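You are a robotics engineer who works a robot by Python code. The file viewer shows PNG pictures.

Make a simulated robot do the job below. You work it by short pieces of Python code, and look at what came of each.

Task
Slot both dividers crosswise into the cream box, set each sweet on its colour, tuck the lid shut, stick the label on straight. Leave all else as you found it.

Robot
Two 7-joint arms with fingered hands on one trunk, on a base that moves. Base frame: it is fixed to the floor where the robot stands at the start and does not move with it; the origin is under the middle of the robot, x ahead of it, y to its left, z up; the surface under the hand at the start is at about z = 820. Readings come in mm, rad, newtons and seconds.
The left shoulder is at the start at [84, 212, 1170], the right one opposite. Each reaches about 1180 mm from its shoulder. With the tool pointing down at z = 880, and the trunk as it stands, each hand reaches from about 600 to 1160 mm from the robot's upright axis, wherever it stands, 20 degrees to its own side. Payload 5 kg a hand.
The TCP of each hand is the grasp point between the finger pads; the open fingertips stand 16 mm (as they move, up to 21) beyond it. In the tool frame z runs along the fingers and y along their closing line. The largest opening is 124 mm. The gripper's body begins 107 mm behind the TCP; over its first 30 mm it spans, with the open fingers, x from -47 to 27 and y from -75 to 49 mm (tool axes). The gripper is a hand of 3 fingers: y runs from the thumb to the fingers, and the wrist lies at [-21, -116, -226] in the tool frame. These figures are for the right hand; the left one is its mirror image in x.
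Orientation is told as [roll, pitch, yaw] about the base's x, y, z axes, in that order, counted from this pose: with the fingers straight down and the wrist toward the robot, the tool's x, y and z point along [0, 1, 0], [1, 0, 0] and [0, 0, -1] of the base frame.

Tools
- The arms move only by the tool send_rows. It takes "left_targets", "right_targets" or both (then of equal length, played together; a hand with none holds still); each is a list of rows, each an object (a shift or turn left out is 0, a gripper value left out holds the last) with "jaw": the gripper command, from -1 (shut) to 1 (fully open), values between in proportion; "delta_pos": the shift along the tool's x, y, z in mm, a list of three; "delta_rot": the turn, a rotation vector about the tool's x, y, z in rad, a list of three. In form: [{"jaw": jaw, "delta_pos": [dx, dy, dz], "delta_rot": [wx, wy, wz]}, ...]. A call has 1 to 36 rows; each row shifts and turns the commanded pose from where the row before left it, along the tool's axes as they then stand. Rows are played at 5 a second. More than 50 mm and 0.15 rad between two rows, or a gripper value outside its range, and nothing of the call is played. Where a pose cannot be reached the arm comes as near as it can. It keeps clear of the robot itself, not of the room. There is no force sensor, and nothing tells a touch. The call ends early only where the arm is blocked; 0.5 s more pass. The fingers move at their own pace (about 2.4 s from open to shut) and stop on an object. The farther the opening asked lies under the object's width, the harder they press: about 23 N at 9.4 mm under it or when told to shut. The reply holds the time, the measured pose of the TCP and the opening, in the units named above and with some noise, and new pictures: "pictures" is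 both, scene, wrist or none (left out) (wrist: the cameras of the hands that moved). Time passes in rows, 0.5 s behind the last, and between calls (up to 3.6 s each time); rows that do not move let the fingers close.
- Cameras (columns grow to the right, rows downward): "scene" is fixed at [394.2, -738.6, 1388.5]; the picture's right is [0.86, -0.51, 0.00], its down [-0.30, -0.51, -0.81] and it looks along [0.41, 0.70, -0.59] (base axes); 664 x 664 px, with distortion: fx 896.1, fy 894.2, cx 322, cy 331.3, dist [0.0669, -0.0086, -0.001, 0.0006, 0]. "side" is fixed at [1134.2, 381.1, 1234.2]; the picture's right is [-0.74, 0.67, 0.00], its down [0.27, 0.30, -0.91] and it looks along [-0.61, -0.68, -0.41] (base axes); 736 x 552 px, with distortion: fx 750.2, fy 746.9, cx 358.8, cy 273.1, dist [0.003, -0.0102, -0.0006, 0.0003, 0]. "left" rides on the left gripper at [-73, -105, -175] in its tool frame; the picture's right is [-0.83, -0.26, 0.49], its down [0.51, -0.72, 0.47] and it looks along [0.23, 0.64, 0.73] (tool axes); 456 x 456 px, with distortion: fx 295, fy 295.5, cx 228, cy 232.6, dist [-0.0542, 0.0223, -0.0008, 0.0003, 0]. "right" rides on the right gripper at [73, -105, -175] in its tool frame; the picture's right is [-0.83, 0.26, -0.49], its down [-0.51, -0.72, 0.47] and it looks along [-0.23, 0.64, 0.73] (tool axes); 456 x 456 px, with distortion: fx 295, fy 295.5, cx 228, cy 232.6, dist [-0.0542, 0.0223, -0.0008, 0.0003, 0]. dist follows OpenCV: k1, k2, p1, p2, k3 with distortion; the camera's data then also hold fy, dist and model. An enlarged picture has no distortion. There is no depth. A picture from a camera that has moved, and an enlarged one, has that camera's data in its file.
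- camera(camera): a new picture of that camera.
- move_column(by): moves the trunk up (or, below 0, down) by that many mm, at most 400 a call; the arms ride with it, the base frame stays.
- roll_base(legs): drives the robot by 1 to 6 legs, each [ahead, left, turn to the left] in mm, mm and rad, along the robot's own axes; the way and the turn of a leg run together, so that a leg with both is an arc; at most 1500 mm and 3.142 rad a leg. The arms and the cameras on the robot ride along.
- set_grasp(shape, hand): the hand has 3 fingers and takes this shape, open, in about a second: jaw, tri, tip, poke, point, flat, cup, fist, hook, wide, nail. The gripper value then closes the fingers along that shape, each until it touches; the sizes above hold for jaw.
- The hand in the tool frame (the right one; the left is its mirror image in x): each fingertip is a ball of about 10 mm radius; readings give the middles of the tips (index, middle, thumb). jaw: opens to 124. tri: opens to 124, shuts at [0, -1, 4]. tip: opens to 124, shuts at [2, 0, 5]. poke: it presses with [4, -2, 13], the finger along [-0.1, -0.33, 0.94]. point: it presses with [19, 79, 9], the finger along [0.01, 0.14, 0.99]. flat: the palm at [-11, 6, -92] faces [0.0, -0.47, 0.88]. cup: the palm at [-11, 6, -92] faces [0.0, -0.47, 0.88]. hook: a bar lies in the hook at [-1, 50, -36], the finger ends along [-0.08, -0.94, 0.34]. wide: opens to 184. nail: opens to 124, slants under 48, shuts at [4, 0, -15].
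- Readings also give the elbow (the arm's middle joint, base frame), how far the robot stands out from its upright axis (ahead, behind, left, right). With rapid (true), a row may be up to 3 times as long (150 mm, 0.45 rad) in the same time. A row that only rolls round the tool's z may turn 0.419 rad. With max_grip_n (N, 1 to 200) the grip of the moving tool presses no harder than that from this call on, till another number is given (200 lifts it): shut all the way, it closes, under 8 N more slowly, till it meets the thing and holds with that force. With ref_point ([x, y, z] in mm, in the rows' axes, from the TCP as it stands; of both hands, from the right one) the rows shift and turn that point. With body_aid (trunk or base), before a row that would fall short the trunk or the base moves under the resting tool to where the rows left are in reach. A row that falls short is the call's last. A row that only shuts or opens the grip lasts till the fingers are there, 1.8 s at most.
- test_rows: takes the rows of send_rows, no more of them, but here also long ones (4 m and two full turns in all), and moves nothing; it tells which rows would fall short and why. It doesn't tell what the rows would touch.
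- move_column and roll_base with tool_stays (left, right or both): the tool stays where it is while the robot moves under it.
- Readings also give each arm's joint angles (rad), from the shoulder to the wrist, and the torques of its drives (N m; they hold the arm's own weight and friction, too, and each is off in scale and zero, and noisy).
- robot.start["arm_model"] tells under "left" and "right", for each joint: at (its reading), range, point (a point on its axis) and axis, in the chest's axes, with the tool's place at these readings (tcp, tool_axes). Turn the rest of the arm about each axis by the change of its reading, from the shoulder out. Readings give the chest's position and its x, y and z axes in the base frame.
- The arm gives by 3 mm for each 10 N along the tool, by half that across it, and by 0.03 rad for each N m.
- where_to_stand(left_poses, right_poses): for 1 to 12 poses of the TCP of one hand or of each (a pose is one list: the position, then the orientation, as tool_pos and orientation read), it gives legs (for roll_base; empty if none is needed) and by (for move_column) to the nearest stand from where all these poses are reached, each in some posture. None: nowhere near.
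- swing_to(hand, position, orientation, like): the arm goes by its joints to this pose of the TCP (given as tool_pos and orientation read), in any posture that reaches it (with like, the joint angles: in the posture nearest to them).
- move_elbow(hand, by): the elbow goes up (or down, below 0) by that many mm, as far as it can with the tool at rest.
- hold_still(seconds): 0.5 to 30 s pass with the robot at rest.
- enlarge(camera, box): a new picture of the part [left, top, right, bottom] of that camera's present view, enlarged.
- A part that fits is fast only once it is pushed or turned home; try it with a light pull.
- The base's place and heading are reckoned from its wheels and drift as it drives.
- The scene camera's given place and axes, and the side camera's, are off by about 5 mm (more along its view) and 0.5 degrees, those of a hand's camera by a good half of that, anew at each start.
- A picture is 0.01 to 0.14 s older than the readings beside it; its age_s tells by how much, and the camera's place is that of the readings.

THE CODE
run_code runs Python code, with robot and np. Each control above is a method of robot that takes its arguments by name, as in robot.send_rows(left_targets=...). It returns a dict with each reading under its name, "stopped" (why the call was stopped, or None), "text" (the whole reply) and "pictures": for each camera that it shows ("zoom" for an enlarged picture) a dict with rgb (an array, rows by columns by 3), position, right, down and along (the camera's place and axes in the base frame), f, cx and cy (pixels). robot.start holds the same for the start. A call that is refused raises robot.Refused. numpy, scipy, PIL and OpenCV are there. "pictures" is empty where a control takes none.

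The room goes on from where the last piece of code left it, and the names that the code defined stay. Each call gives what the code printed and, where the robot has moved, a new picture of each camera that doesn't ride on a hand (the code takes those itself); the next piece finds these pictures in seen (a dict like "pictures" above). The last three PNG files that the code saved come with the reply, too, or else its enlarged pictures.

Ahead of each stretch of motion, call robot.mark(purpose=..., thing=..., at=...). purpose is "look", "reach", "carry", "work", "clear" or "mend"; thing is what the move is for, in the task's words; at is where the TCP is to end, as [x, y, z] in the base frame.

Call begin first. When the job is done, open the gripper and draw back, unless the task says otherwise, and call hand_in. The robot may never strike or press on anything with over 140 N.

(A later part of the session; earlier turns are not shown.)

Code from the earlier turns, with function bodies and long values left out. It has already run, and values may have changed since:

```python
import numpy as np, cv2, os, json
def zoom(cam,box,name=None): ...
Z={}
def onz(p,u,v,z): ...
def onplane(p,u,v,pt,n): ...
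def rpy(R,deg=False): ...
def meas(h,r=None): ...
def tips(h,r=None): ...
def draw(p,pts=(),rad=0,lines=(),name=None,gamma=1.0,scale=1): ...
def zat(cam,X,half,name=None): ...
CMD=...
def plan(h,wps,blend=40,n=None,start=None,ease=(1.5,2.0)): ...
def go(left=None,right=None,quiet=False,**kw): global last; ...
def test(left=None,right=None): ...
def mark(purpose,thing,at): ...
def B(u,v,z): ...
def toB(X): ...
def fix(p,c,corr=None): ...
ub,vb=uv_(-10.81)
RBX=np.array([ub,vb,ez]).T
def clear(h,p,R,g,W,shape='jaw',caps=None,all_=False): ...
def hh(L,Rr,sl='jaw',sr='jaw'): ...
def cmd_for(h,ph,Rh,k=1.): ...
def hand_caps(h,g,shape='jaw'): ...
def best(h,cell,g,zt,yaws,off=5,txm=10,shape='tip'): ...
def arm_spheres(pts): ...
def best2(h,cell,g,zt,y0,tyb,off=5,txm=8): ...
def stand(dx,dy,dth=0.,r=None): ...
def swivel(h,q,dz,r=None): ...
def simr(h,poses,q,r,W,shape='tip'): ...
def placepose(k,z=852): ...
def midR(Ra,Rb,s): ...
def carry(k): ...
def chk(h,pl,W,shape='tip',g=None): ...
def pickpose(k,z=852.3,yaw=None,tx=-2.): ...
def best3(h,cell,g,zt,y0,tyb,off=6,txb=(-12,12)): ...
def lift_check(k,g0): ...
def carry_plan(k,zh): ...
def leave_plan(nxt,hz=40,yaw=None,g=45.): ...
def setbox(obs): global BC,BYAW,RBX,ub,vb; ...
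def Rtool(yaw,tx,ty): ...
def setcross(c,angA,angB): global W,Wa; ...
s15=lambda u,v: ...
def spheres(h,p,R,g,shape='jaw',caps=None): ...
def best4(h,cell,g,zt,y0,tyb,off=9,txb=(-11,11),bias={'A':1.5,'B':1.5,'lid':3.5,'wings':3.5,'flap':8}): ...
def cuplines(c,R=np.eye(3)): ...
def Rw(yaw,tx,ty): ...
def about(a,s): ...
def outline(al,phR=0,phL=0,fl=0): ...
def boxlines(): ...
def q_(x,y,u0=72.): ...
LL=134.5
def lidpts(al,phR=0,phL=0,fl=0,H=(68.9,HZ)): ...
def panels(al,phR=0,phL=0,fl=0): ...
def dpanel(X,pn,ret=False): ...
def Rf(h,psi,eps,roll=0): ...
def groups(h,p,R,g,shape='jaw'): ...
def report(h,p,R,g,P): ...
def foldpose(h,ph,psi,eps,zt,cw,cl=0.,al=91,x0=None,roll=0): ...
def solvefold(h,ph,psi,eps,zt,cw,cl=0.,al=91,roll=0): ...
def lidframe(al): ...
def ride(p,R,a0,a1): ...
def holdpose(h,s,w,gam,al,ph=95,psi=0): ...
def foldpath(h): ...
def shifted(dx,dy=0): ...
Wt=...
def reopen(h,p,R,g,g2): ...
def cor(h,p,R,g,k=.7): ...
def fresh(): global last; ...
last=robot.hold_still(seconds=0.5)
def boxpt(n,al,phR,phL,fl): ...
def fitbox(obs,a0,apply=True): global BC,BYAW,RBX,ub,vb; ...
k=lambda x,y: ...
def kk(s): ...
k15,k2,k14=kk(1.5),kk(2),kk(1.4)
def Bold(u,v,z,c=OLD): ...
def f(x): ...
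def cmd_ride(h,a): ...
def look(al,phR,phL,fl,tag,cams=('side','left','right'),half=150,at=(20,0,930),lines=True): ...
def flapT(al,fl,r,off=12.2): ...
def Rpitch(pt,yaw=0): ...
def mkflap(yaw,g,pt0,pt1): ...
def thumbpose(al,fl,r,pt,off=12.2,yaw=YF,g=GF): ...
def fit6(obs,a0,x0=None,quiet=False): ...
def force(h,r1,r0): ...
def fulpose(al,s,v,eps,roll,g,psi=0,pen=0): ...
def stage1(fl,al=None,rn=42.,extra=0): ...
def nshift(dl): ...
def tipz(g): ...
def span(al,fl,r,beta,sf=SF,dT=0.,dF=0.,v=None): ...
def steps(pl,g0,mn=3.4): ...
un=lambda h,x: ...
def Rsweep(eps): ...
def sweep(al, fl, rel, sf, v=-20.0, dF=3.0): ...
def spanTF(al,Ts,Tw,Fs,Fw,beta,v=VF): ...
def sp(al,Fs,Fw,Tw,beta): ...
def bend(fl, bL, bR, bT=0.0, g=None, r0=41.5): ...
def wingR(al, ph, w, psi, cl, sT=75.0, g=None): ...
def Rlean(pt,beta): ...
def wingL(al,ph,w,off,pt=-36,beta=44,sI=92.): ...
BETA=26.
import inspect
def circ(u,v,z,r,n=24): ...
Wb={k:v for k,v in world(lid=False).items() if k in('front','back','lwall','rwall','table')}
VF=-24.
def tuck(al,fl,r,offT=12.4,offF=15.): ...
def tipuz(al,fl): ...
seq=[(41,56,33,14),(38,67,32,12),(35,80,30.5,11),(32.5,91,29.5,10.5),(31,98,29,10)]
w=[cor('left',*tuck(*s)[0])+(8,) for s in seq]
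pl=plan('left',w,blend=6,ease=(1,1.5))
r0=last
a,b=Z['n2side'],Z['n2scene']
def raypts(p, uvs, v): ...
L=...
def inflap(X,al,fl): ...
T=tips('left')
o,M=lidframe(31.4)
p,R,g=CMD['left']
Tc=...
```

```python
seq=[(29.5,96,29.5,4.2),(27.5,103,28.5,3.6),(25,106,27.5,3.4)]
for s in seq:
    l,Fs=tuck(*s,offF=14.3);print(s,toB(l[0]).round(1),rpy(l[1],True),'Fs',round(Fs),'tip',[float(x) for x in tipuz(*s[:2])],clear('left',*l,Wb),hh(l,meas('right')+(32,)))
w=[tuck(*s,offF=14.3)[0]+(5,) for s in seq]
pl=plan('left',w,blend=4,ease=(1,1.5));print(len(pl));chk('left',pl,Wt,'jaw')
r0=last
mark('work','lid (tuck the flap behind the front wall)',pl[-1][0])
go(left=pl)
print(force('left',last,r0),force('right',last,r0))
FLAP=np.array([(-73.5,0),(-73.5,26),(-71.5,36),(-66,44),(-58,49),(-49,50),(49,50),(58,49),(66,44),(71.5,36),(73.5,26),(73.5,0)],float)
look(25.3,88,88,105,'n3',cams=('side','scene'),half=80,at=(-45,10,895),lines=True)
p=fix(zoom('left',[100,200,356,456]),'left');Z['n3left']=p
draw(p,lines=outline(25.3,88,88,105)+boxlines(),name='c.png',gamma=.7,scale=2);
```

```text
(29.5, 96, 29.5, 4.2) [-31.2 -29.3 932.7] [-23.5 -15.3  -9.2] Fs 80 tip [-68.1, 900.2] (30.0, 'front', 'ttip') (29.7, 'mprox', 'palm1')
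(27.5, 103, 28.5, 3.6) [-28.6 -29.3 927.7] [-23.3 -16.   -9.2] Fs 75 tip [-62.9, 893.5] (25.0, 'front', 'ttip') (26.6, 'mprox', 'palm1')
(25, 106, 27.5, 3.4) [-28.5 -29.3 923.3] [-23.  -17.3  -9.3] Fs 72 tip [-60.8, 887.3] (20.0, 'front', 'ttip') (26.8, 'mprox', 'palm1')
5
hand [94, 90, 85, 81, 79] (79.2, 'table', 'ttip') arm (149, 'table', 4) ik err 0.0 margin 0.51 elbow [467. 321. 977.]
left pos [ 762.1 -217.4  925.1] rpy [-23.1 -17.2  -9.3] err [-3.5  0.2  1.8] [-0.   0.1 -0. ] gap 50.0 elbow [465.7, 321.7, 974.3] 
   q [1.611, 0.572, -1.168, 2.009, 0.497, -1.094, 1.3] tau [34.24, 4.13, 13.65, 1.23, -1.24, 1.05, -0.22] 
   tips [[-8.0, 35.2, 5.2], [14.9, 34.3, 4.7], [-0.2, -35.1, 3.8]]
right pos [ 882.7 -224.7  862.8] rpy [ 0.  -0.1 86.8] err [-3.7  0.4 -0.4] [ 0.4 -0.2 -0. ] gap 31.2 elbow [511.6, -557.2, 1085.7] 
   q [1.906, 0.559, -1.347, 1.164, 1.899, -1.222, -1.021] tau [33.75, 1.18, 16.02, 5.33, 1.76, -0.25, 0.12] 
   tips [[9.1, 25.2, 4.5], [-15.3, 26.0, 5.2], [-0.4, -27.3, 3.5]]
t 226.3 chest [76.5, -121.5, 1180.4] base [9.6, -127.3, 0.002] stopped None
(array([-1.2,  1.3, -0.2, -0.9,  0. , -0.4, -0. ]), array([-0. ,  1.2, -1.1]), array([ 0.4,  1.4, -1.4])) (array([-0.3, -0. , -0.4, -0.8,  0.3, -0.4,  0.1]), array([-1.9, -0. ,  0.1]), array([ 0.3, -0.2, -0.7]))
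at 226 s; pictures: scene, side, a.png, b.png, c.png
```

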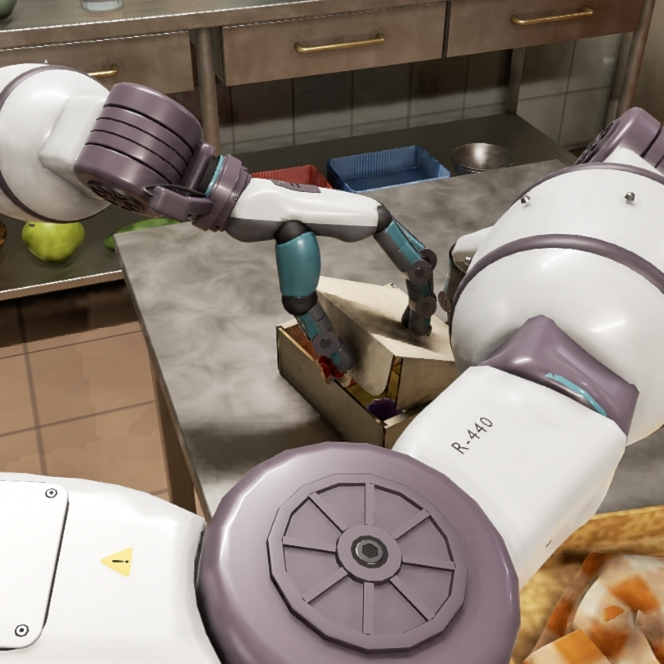

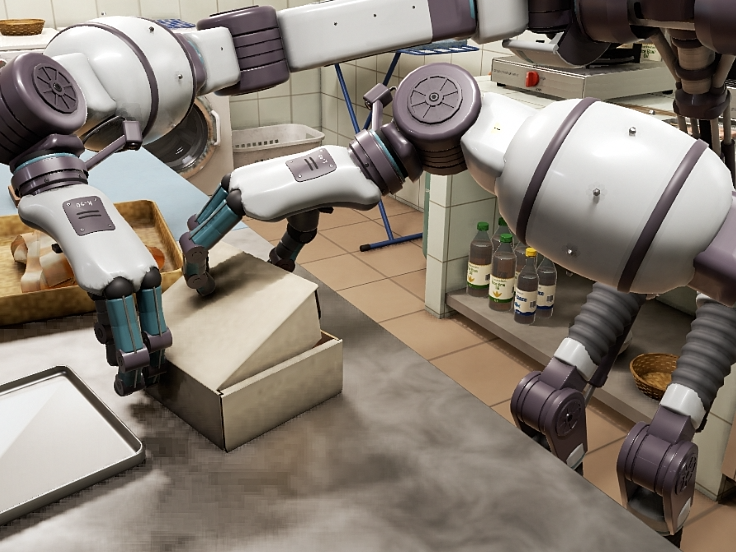

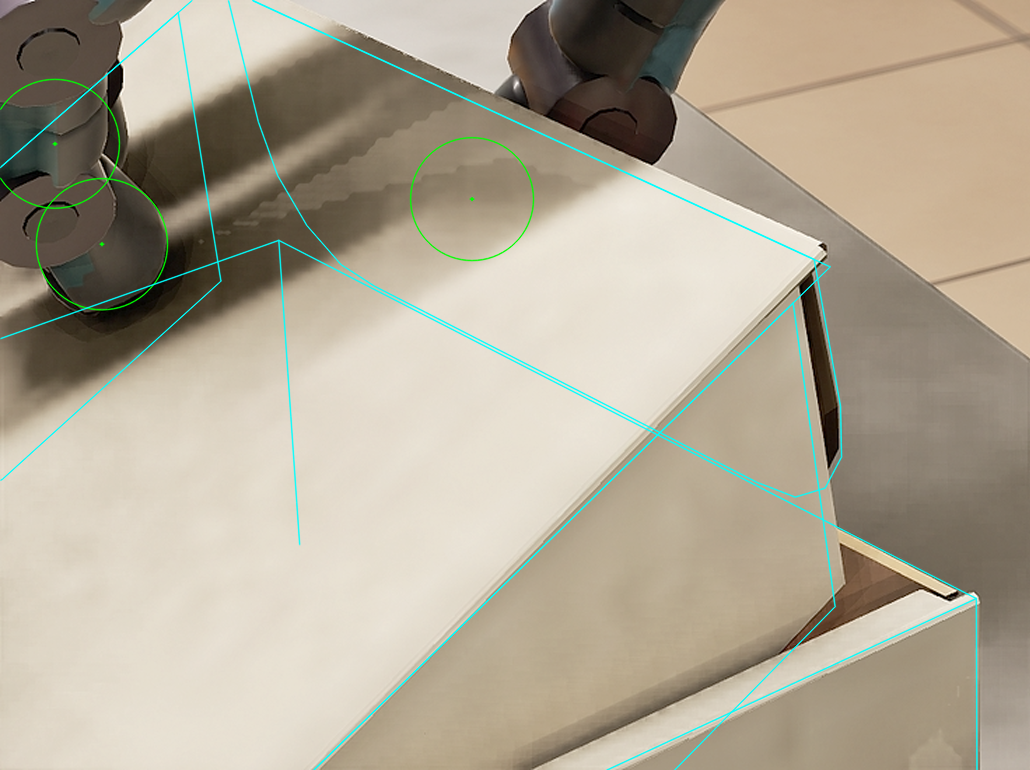

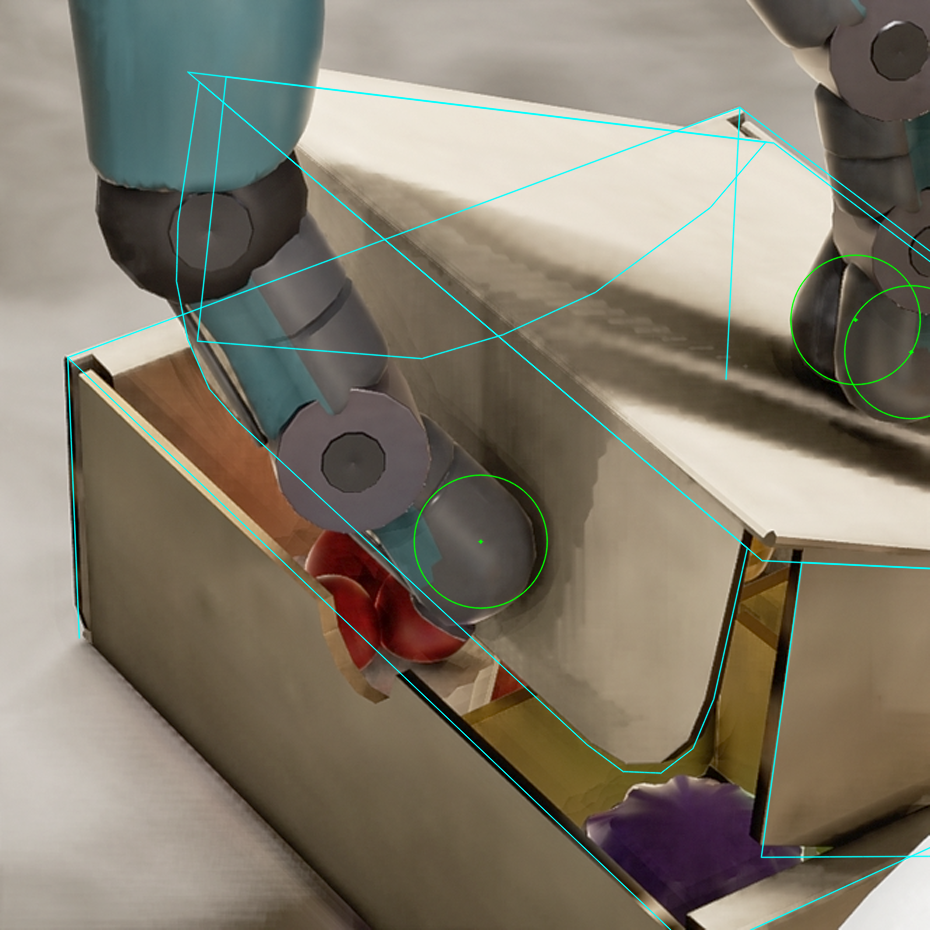

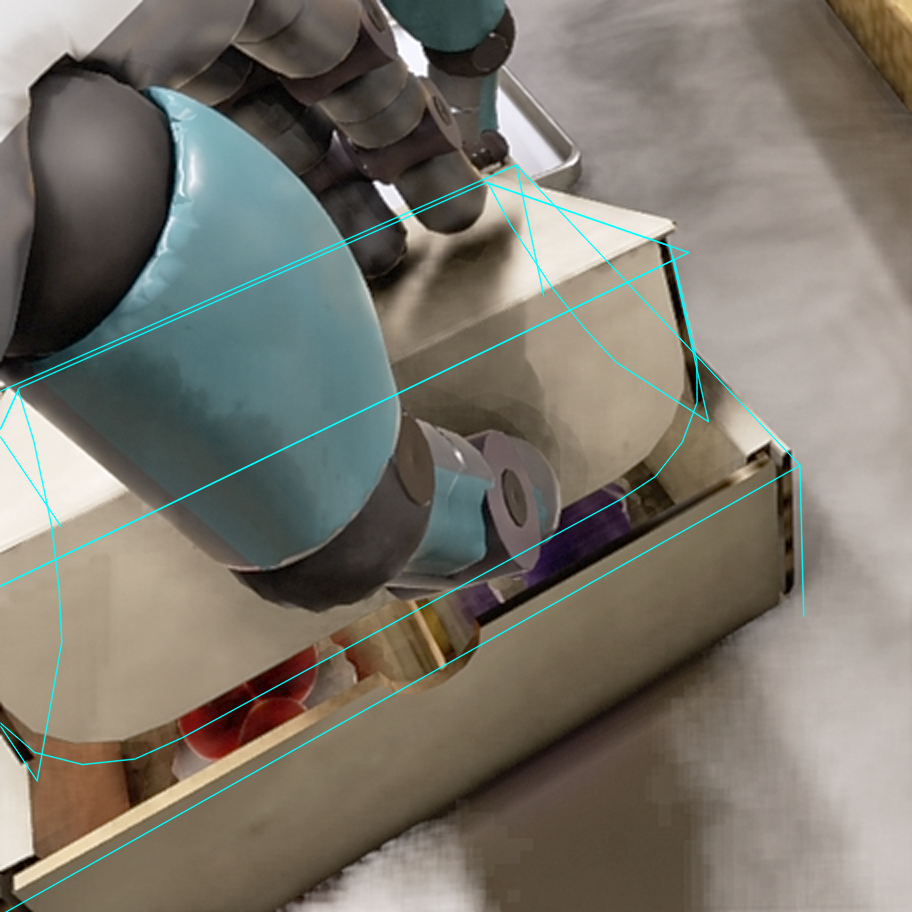

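```python
T=tips('left');o,M=lidframe(26.3)
print('thumb r,v,off',inflap(T[2],26.3,106),'middle',(T[1]-o)@M,'index',(T[0]-o)@M)
def pressp(al,Fs,zT,g,offF=14.3):
    L=np.sqrt((g+19.5)**2+16**2+1.5**2);a=np.radians(al)
    Tw=0
    for _ in range(20):
        Ts=Fs+np.sqrt(L*L-(Tw+offF)**2);Tw=(879.8+Ts*np.sin(a)-zT)/np.cos(a)
    p,R,gg=spanTF(al,Ts,Tw,Fs,-offF,BETA,v=VF);return (p,R,g)
poses=[tuck(23,106,27,3.4,14.3)[0],tuck(20.5,105.5,26,3.4,14.3)[0],tuck(18.3,104.5,25,3.6,14.3)[0],
       pressp(16,73,899.5,54.),pressp(13,73,901,58.),pressp(10,73,902.5,62.),pressp(7,73,903,62.),pressp(4.5,73,903,62.),pressp(3,73,903,62.)]
als=[23,20.5,18.3,16,13,10,7,4.5,3];fls=[106,105,104,99,97,95,93.5,92,91]
for l,al,fl in zip(poses,als,fls):
    tt=l[0]+l[1]@np.array([0,-(10+l[2]/2),2.]);nail=tt+l[1]@np.array([0,-7.5,14])
    print(al,toB(l[0]).round(1),rpy(l[1],True),'thumb',toB(tt).round(1),'nail',toB(nail).round(1),clear('left',*l,Wb),hh(l,meas('right')+(32,)),'|',report('left',*l,panels(al+1,88,88,fl)))
chk('left',poses,Wt,'jaw');test(left=poses)
```

```text
thumb r,v,off [ 29.7 -24.    7.3] middle [ 77.2 -24.5 -12.9] index [ 86.2 -45.  -17.8]
23 [-29.8 -29.3 920.1] [-22.7 -18.8  -9.4] thumb [-61.8 -23.5 907.1] nail [-65.8 -28.1 892.4] (15.8, 'front', 'ttip') (29.0, 'mprox', 'palm1') | ttip/flap -8.8 @[-24, 29]; mtip/lid 1.3 @[73, -24]
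20.5 [-31.4 -29.3 916.3] [-22.4 -20.4  -9.5] thumb [-63.  -23.5 902.4] nail [-66.6 -28.1 887.6] (11.0, 'front', 'ttip') (31.4, 'mprox', 'palm1') | ttip/flap -9.0 @[-24, 28]; mtip/lid 1.4 @[73, -24]
18.3 [-33.1 -29.3 913.1] [-22.1 -21.7  -9.6] thumb [-64.4 -23.5 898.4] nail [-67.6 -28.1 883.6] (6.9, 'front', 'ttip') (33.9, 'mprox', 'palm1') | ttip/flap -8.8 @[-24, 27]; mtip/lid 1.4 @[73, -24]
16 [-37.1 -29.3 913.3] [-23.2 -17.1  -8.6] thumb [-71.5 -23.4 900.6] nail [-75.8 -28.2 886.1] (8.8, 'front', 'ttip') (33.5, 'mprox', 'palm1') | ttip/flap -3.7 @[-24, 21]; mtip/lid 1.5 @[74, -24]
13 [-40.6 -29.3 912.5] [-24.2 -12.7  -7.9] thumb [-77.8 -23.4 902.1] nail [-83.2 -28.3 888. ] (11.5, 'front', 'ttip') (33.1, 'mprox', 'palm1') | ttip/lid 7.5 @[134, -24]; ttip/flap 2.2 @[-24, 13]; mtip/lid 1.7 @[74, -24]
10 [-43.7 -29.3 911.6] [-24.9  -8.7  -7.2] thumb [-83.6 -23.4 903.7] nail [-90.  -28.3 890. ] (15.3, 'front', 'ttip') (33.2, 'mprox', 'palm1') | ttip/flap 7.6 @[-24, 5]; mtip/lid 1.8 @[74, -24]
7 [-44.7 -29.3 910.1] [-25.4  -5.8  -7.2] thumb [-84.9 -23.4 904.2] nail [-92.  -28.3 890.8] (16.5, 'front', 'ttip') (33.1, 'mprox', 'palm1') | mtip/lid 1.8 @[74, -24]
4.5 [-45.4 -29.3 908.6] [-25.8  -3.7  -7.1] thumb [-85.7 -23.4 904.2] nail [-93.3 -28.3 891.1] (16.9, 'front', 'ttip') (33.3, 'mprox', 'palm1') | mtip/lid 1.9 @[74, -24]
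3 [-45.6 -29.3 907.7] [-26.   -2.4  -7.1] thumb [-86.1 -23.4 904.2] nail [-94.  -28.3 891.3] (17.1, 'front', 'ttip') (33.0, 'mprox', 'iprox') | mtip/lid 1.9 @[74, -24]
hand [75, 70, 66, 69, 70, 72, 72, 70, 68] (66.5, 'table', 'ttip') arm (136, 'table', 2) ik err 0.0 margin 0.48 elbow [477. 310. 984.]
9 rows: every row is in reach
left fingertips at the last pose, as now bent (base frame): [[780.0, -231.0, 907.0], [783.0, -210.0, 897.0], [711.0, -214.0, 901.0]]
at 226 s; pictures: scene, side
```

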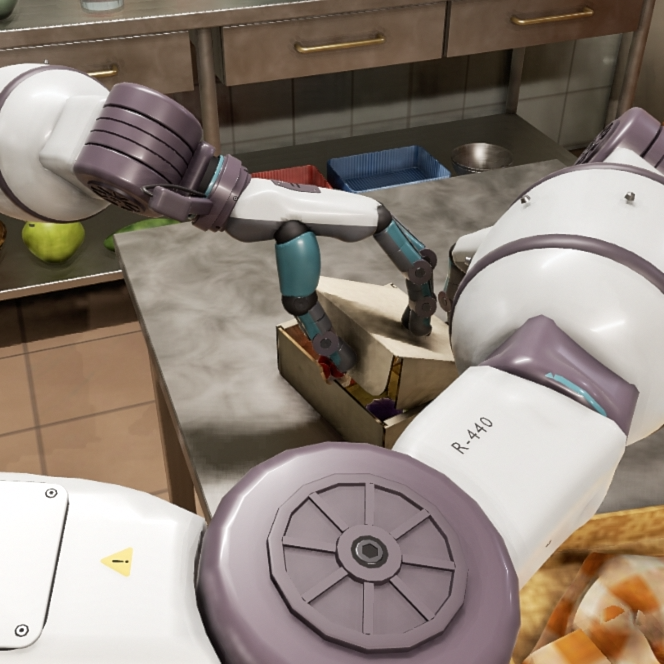

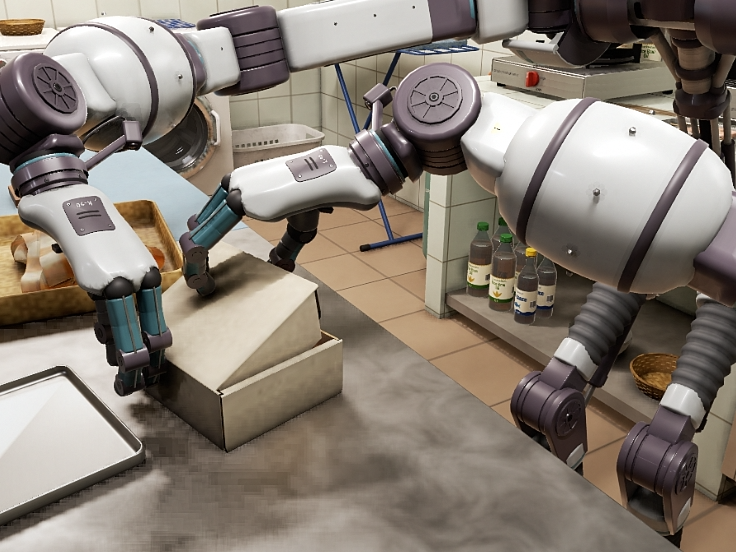

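```python
poses=[tuck(23.3,106,27,3.4,14.3)[0],tuck(20.7,105.5,26,3.4,14.3)[0],tuck(18.3,104.5,25,3.6,14.3)[0],tuck(16.8,103.5,23,3.9,14.3)[0],
       pressp(14.8,73,899,54.),pressp(12.3,73,901,58.),pressp(9.5,73,902.5,62.),pressp(6.8,73,903,62.),pressp(4.4,73,903,62.),pressp(2.5,73,903,62.)]
r0=last
mark('work','lid (tuck it shut)',poses[-1][0])
go(left=poses)
print(force('left',last,r0),force('right',last,r0))
look(4,88,88,91,'n4',cams=('side','scene'),half=90,at=(-25,10,875),lines=False)
p=fix(zoom('left',[100,200,356,456]),'left');Z['n4left']=p
draw(p,name='c.png',gamma=.7,scale=2);
```

```text
left pos [ 746.8 -216.6  906.8] rpy [-26.   -2.4  -7.3] err [-1.6  1.7 -0.6] [-0.  -0.4 -0.1] gap 61.1 elbow [475.2, 314.5, 985.1] 
   q [1.644, 0.552, -1.154, 1.948, 0.764, -1.189, 1.304] tau [34.99, 1.05, 13.03, 3.9, -0.12, 1.36, -0.1] 
   tips [[-9.7, 40.2, 5.2], [15.6, 41.1, 5.2], [0.4, -42.3, 4.0]]
right pos [ 882.8 -224.6  862.4] rpy [ 0.1  0.  86.9] err [-3.6  0.5 -0.8] [ 0.3 -0.1  0.1] gap 32.3 elbow [511.6, -557.2, 1085.7] 
   q [1.908, 0.559, -1.347, 1.166, 1.899, -1.222, -1.021] tau [34.16, 1.16, 16.78, 4.3, 1.58, 0.23, -0.02] 
   tips [[7.9, 25.7, 4.2], [-15.3, 26.0, 5.2], [-0.4, -27.3, 3.5]]
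t 228.8 chest [77.2, -121.5, 1179.7] base [9.6, -127.3, 0.002] stopped None
(array([ 0.8, -3.1, -0.6,  2.7,  1.1,  0.3,  0.1]), array([-4.2, -2.4, -0.7]), array([-3.9, -2.4,  1.8])) (array([ 0.4, -0. ,  0.8, -1. , -0.2,  0.5, -0.1]), array([2. , 0.4, 0.1]), array([ 3. ,  0.4, -0.4]))
at 229 s; pictures: scene, side, a.png, b.png, c.png
```

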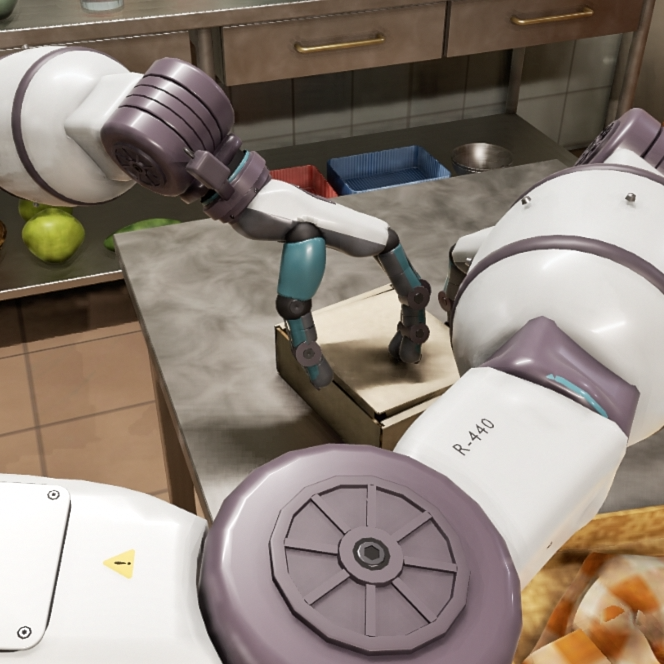

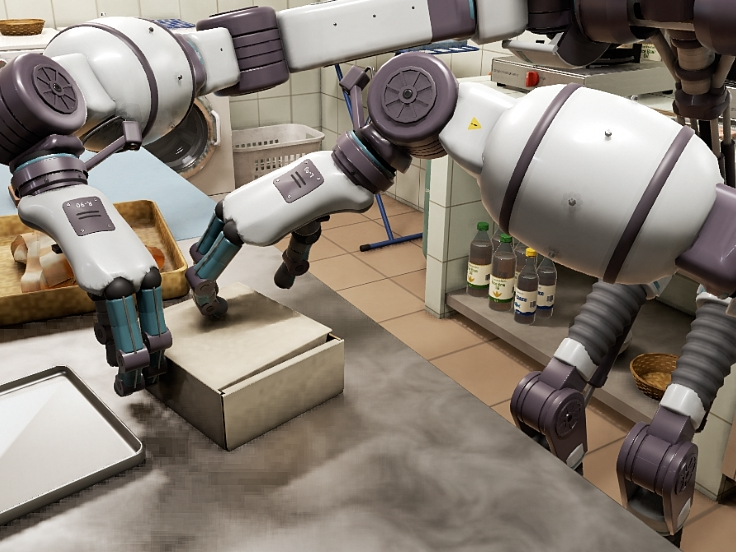

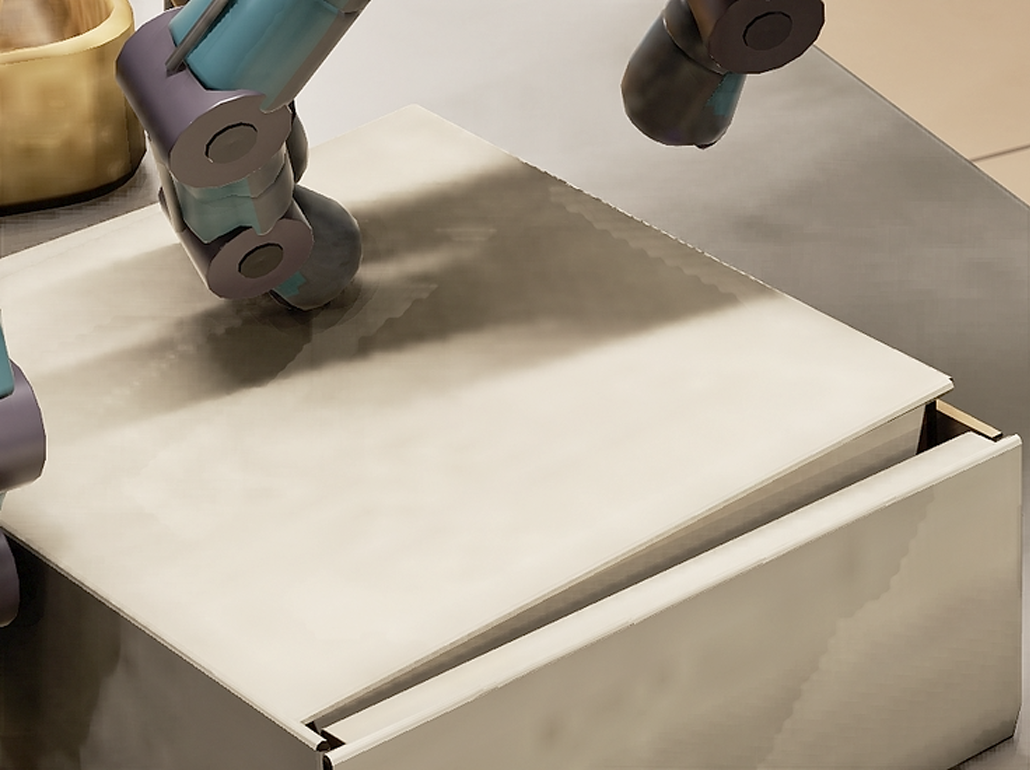

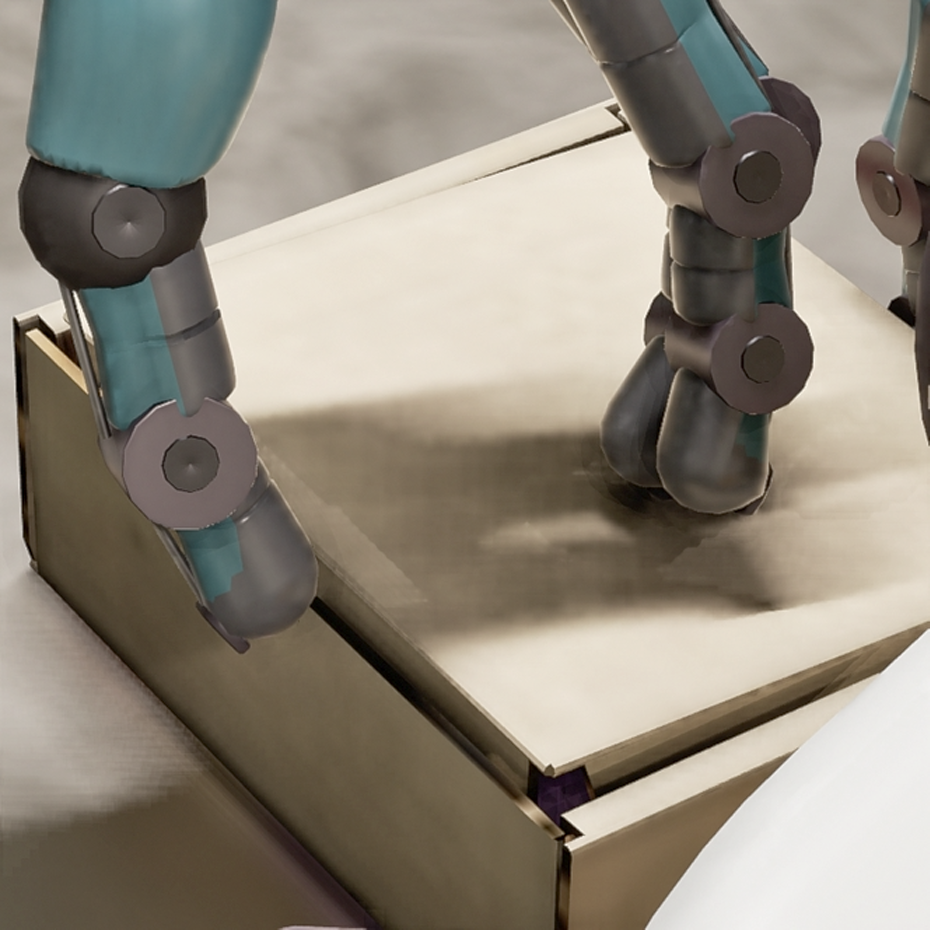

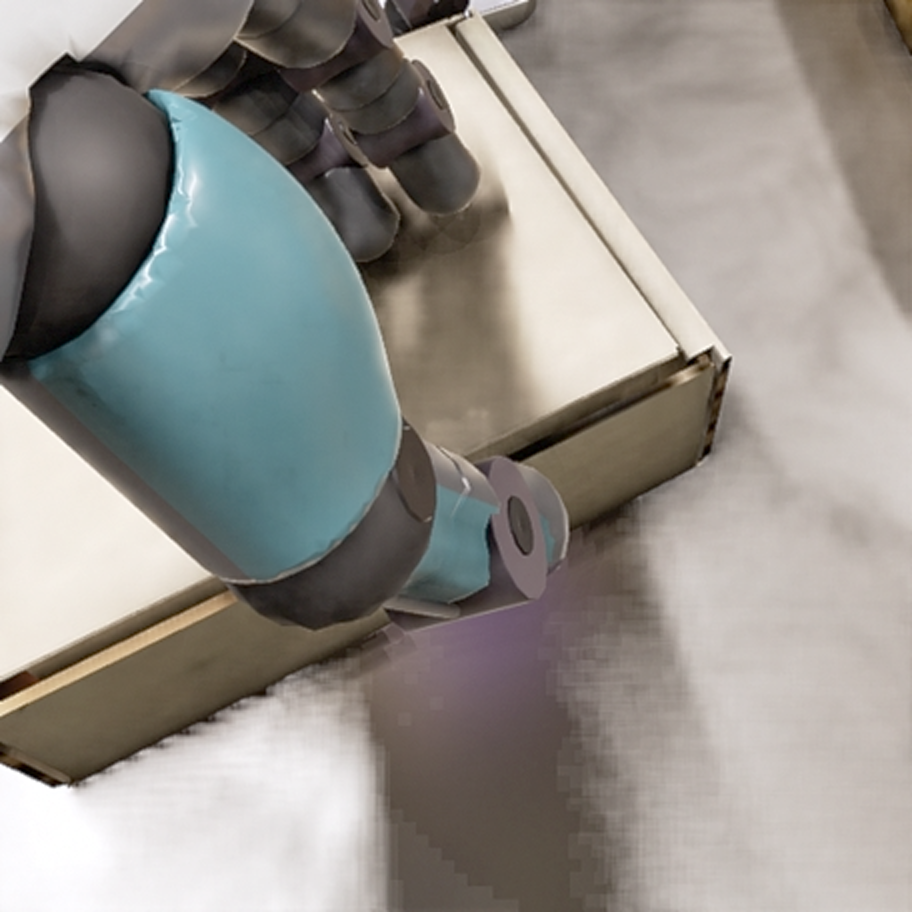

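```python
a,b,c=Z['n4side'],Z['n4scene'],Z['n4left']
obs=[('BL',a,k14(330,765)),('FL',a,k14(1020,438)),('FLb',a,k14(1016,737)),('CL',a,k14(952,384)),('CR',a,k14(414,106)),
     ('FL',b,k14(15,319)),('FLb',b,k14(27,565)),('FR',b,k14(565,847)),('CR',b,k14(548,770))]
x=fitbox(obs,[3,88,88,91]);AL=x[0]
T=tips('left');o,M=lidframe(AL);print('middle',(T[1]-o)@M,'index',(T[0]-o)@M,toB(T[1]),toB(T[2]))
print('CL',toB(onplane(a,*k14(950,378),B(0,77,0),vb)),'rim',toB(onplane(a,*k14(1018,436),B(0,89,0),vb)),'front wall top',toB(onplane(a,*k14(1001,434),B(-70.3,0,0),ub)),'hinge top',toB(onplane(a,*k14(326,742),B(69.5,0,0),ub)))
print(toB(tips('right')[0]),toB(tips('right')[2]))
```

```text
box [ 790.7 -187. ] yaw 1.95 al,phR,phL,fl [ 3.5 88.  88.  91. ] res mm [('BL', [-0.3, -1.4]), ('FL', [-0.1, 0.1]), ('FLb', [0.7, 0.4]), ('CL', [-0.4, 0.0]), ('CR', [0.4, 0.7]), ('FL', [-0.1, -0.3]), ('FLb', [-0.4, 0.3]), ('FR', [0.4, 0.9]), ('CR', [0.4, -0.9])]
middle [ 71.9 -23.2 -12.8] index [ 77.5 -45.4 -23.6] [ -2.  -23.2 897. ] [-86.7 -22.7 901.3]
CL [-65.4  77.  889.2] rim [-70.  89. 881.] front wall top [-70.3  84.4 879.5] hinge top [ 69.5  87.5 881.8]
[ 85.1 -14.4 858.2] [ 88.7 -67.9 858.9]
at 229 s; pictures: none, as the robot has not moved
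```

```python
p,R,g=CMD['left']
poses=[(p-[0,0,d],R,g) for d in(2,4,5.5,5.5,5.5)]
r0=last
mark('work','lid (press it flush)',poses[-1][0])
go(left=poses)
print(force('left',last,r0))
a=fix(zat('side',B(-25,10,875),90),'side');Z['n5side']=a;draw(a,name='a.png',gamma=.75,scale=1.4)
b=fix(zat('scene',B(-25,10,875),90),'scene');Z['n5scene']=b;draw(b,name='b.png',gamma=.75,scale=1.4);
```

```text
left pos [ 745.  -217.4  903.4] rpy [-26.   -2.3  -7.3] err [-3.4  0.9  1.5] [-0.  -0.4 -0.2] gap 61.2 elbow [475.9, 310.6, 984.6] 
   q [1.637, 0.552, -1.155, 1.946, 0.756, -1.182, 1.304] tau [33.98, 1.99, 12.77, 3.82, -0.07, 1.33, -0.14] 
   tips [[-9.7, 40.2, 5.2], [16.6, 40.1, 5.2], [0.4, -42.3, 4.0]]
right pos [ 882.7 -224.6  862.7] rpy [ 0.1  0.  86.9] err [-3.7  0.5 -0.5] [ 0.3 -0.1  0.1] gap 32.3 elbow [511.6, -557.2, 1085.7] 
   q [1.908, 0.559, -1.347, 1.166, 1.901, -1.222, -1.021] tau [33.82, 1.67, 16.53, 4.35, 1.4, 0.36, 0.08] 
   tips [[7.9, 25.7, 4.2], [-15.3, 26.0, 5.2], [-0.4, -27.3, 3.5]]
t 230.0 chest [76.9, -121.4, 1179.7] base [9.6, -127.3, 0.002] stopped None
(array([-1. ,  0.9, -0.3, -0.1,  0.1, -0. , -0. ]), array([-0.2,  0. , -0.1]), array([-0.8,  1.4, -0.7]))
at 230 s; pictures: scene, side, a.png, b.png
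```

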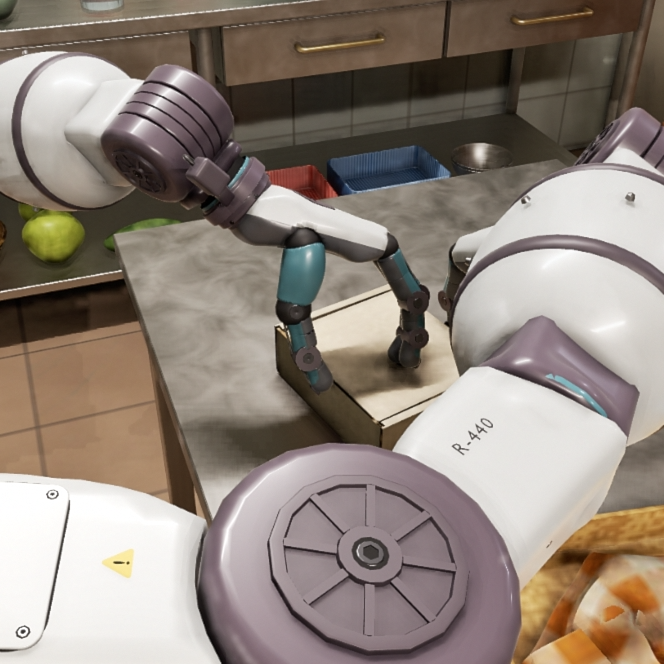

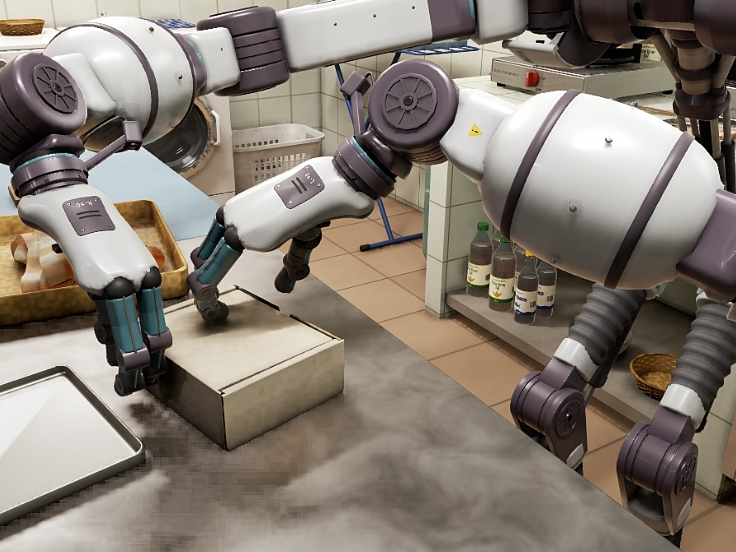

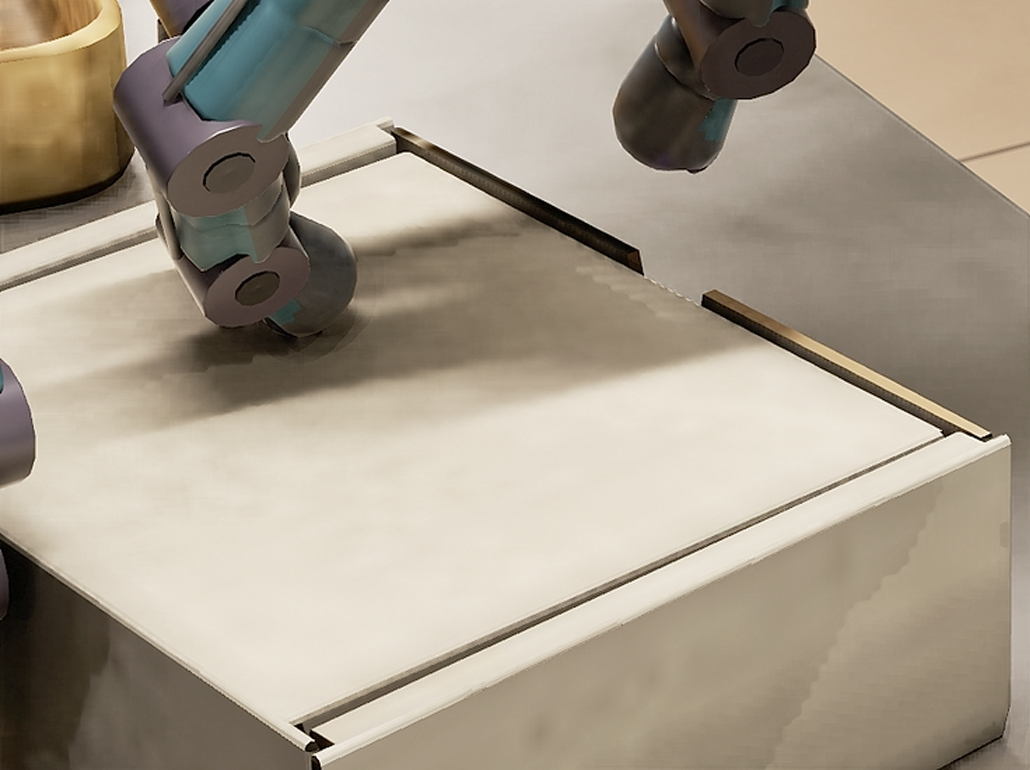

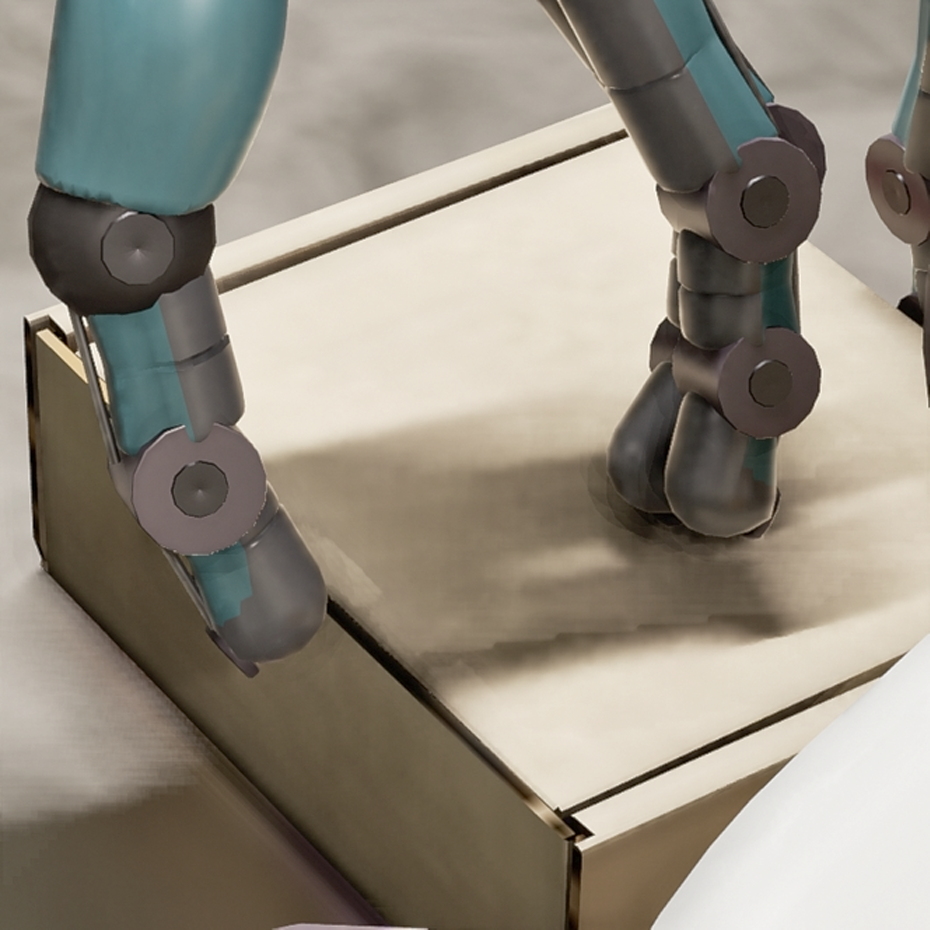

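```python
p,R,g=CMD['left']
poses=[(p+[0,0,d],R,g) for d in(2.5,6,10,10)]
r0=last
mark('clear','lid',poses[-1][0])
go(left=poses)
print(force('left',last,r0))
a0=Z['n5side']
a=fix(zat('side',B(-25,10,875),90),'side');Z['n6side']=a;draw(a,name='a.png',gamma=.75,scale=1.4)
b=fix(zat('scene',B(-25,10,875),90),'scene');Z['n6scene']=b;draw(b,name='b.png',gamma=.75,scale=1.4);
print('CL pressed',toB(onplane(a0,*k14(943,431),B(0,77,0),vb)))
```

```text
left pos [ 745.8 -216.9  911.2] rpy [-26.2  -2.1  -7.3] err [-2.6  1.4 -0.7] [-0.2 -0.1 -0.2] gap 61.1 elbow [474.7, 314.8, 986.4] 
   q [1.646, 0.55, -1.147, 1.948, 0.771, -1.196, 1.302] tau [36.9, 0.88, 15.2, 3.73, -0.71, 1.76, -0.09] 
   tips [[-9.7, 40.2, 5.2], [16.6, 40.1, 5.2], [0.4, -42.3, 4.0]]
right pos [ 882.8 -224.6  862.7] rpy [ 0.1  0.  86.9] err [-3.6  0.5 -0.5] [ 0.3 -0.1  0.1] gap 32.3 elbow [511.6, -557.2, 1085.7] 
   q [1.908, 0.559, -1.347, 1.166, 1.901, -1.222, -1.021] tau [33.15, 1.16, 15.96, 4.18, 1.55, 0.37, 0.12] 
   tips [[7.9, 25.7, 4.2], [-15.3, 26.0, 5.2], [-0.4, -27.3, 3.5]]
t 231.0 chest [77.1, -121.4, 1179.7] base [9.6, -127.3, 0.002] stopped None
(array([ 2.9, -1.1,  2.4, -0.1, -0.6,  0.4,  0.1]), array([ 2.7, -0.5,  1.9]), array([ 2.7, -1.7,  3.3]))
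CL pressed [-66.2  77.  878.7]
at 231 s; pictures: scene, side, a.png, b.png
```

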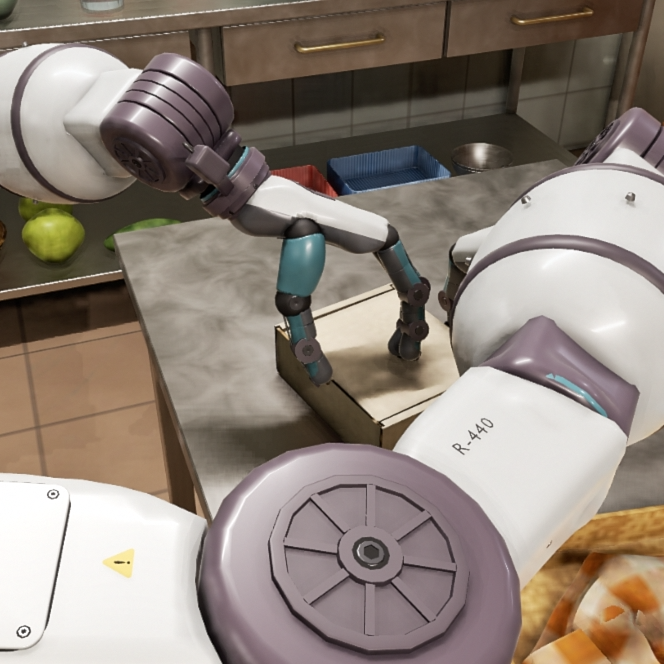

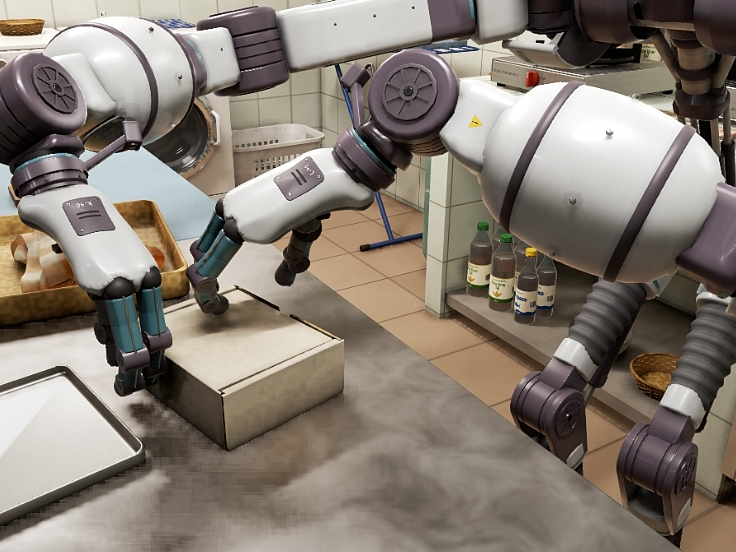

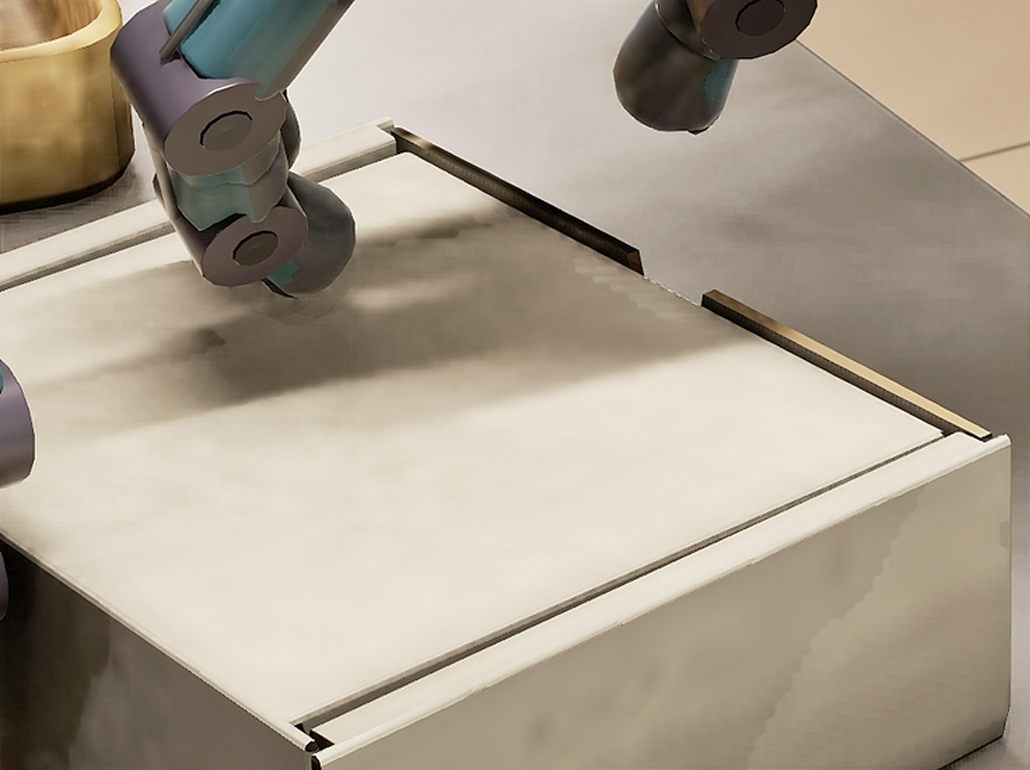

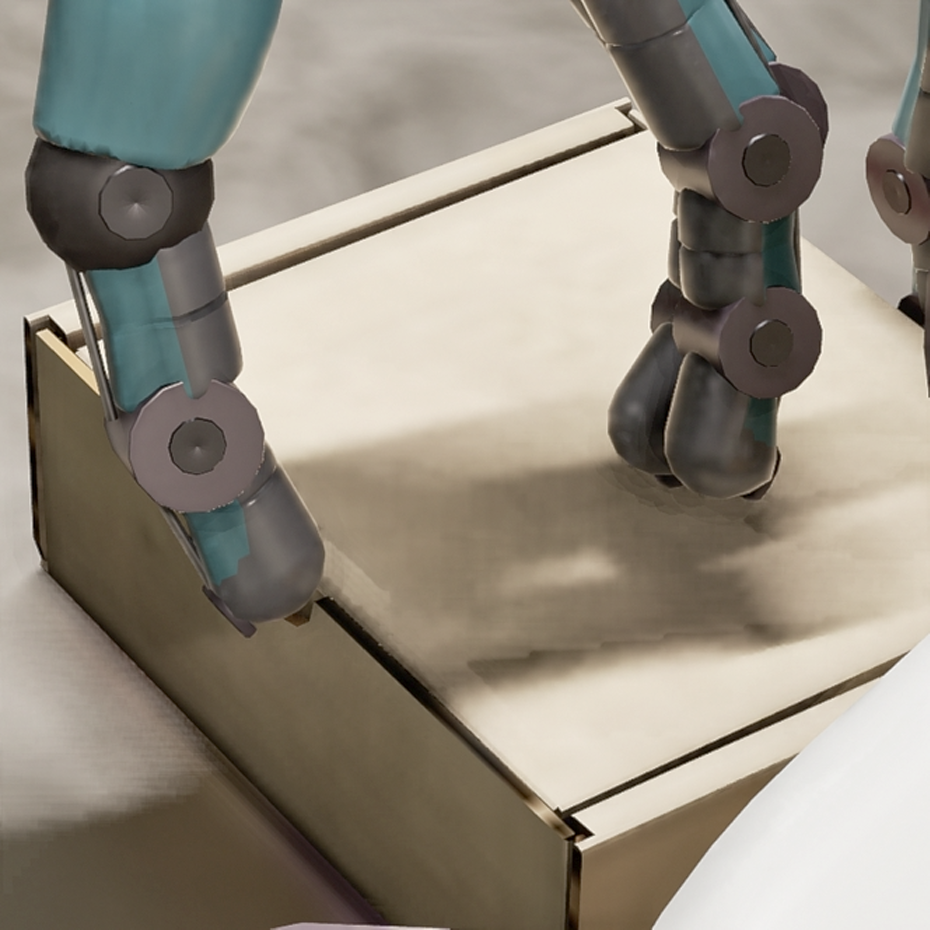

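```python
for k in('lab','lab2','lab3'): print(k,Z[k]['position'],Z[k]['f'],Z[k]['rgb'].shape)
draw(Z['lab'],name='a.png',gamma=.9,scale=2)
draw(Z['lab2'],name='b.png',gamma=.9,scale=2)
c=fix(zoom('left',[0,0,456,456]),'left');Z['n6left']=c;draw(c,name='c.png',gamma=.9,scale=2);print(c['position'])
```

```text
lab [ 406.9 -371.  1178.5] 1310.0 (456, 456, 3)
lab2 [ 625.4 -247.6 1211.8] 1226.3 (456, 456, 3)
lab3 [ 693.6 -189.3 1187.9] 994.9 (456, 456, 3)
[ 634.1 -191.4 1102.1]
at 231 s; pictures: a.png, b.png, c.png
```

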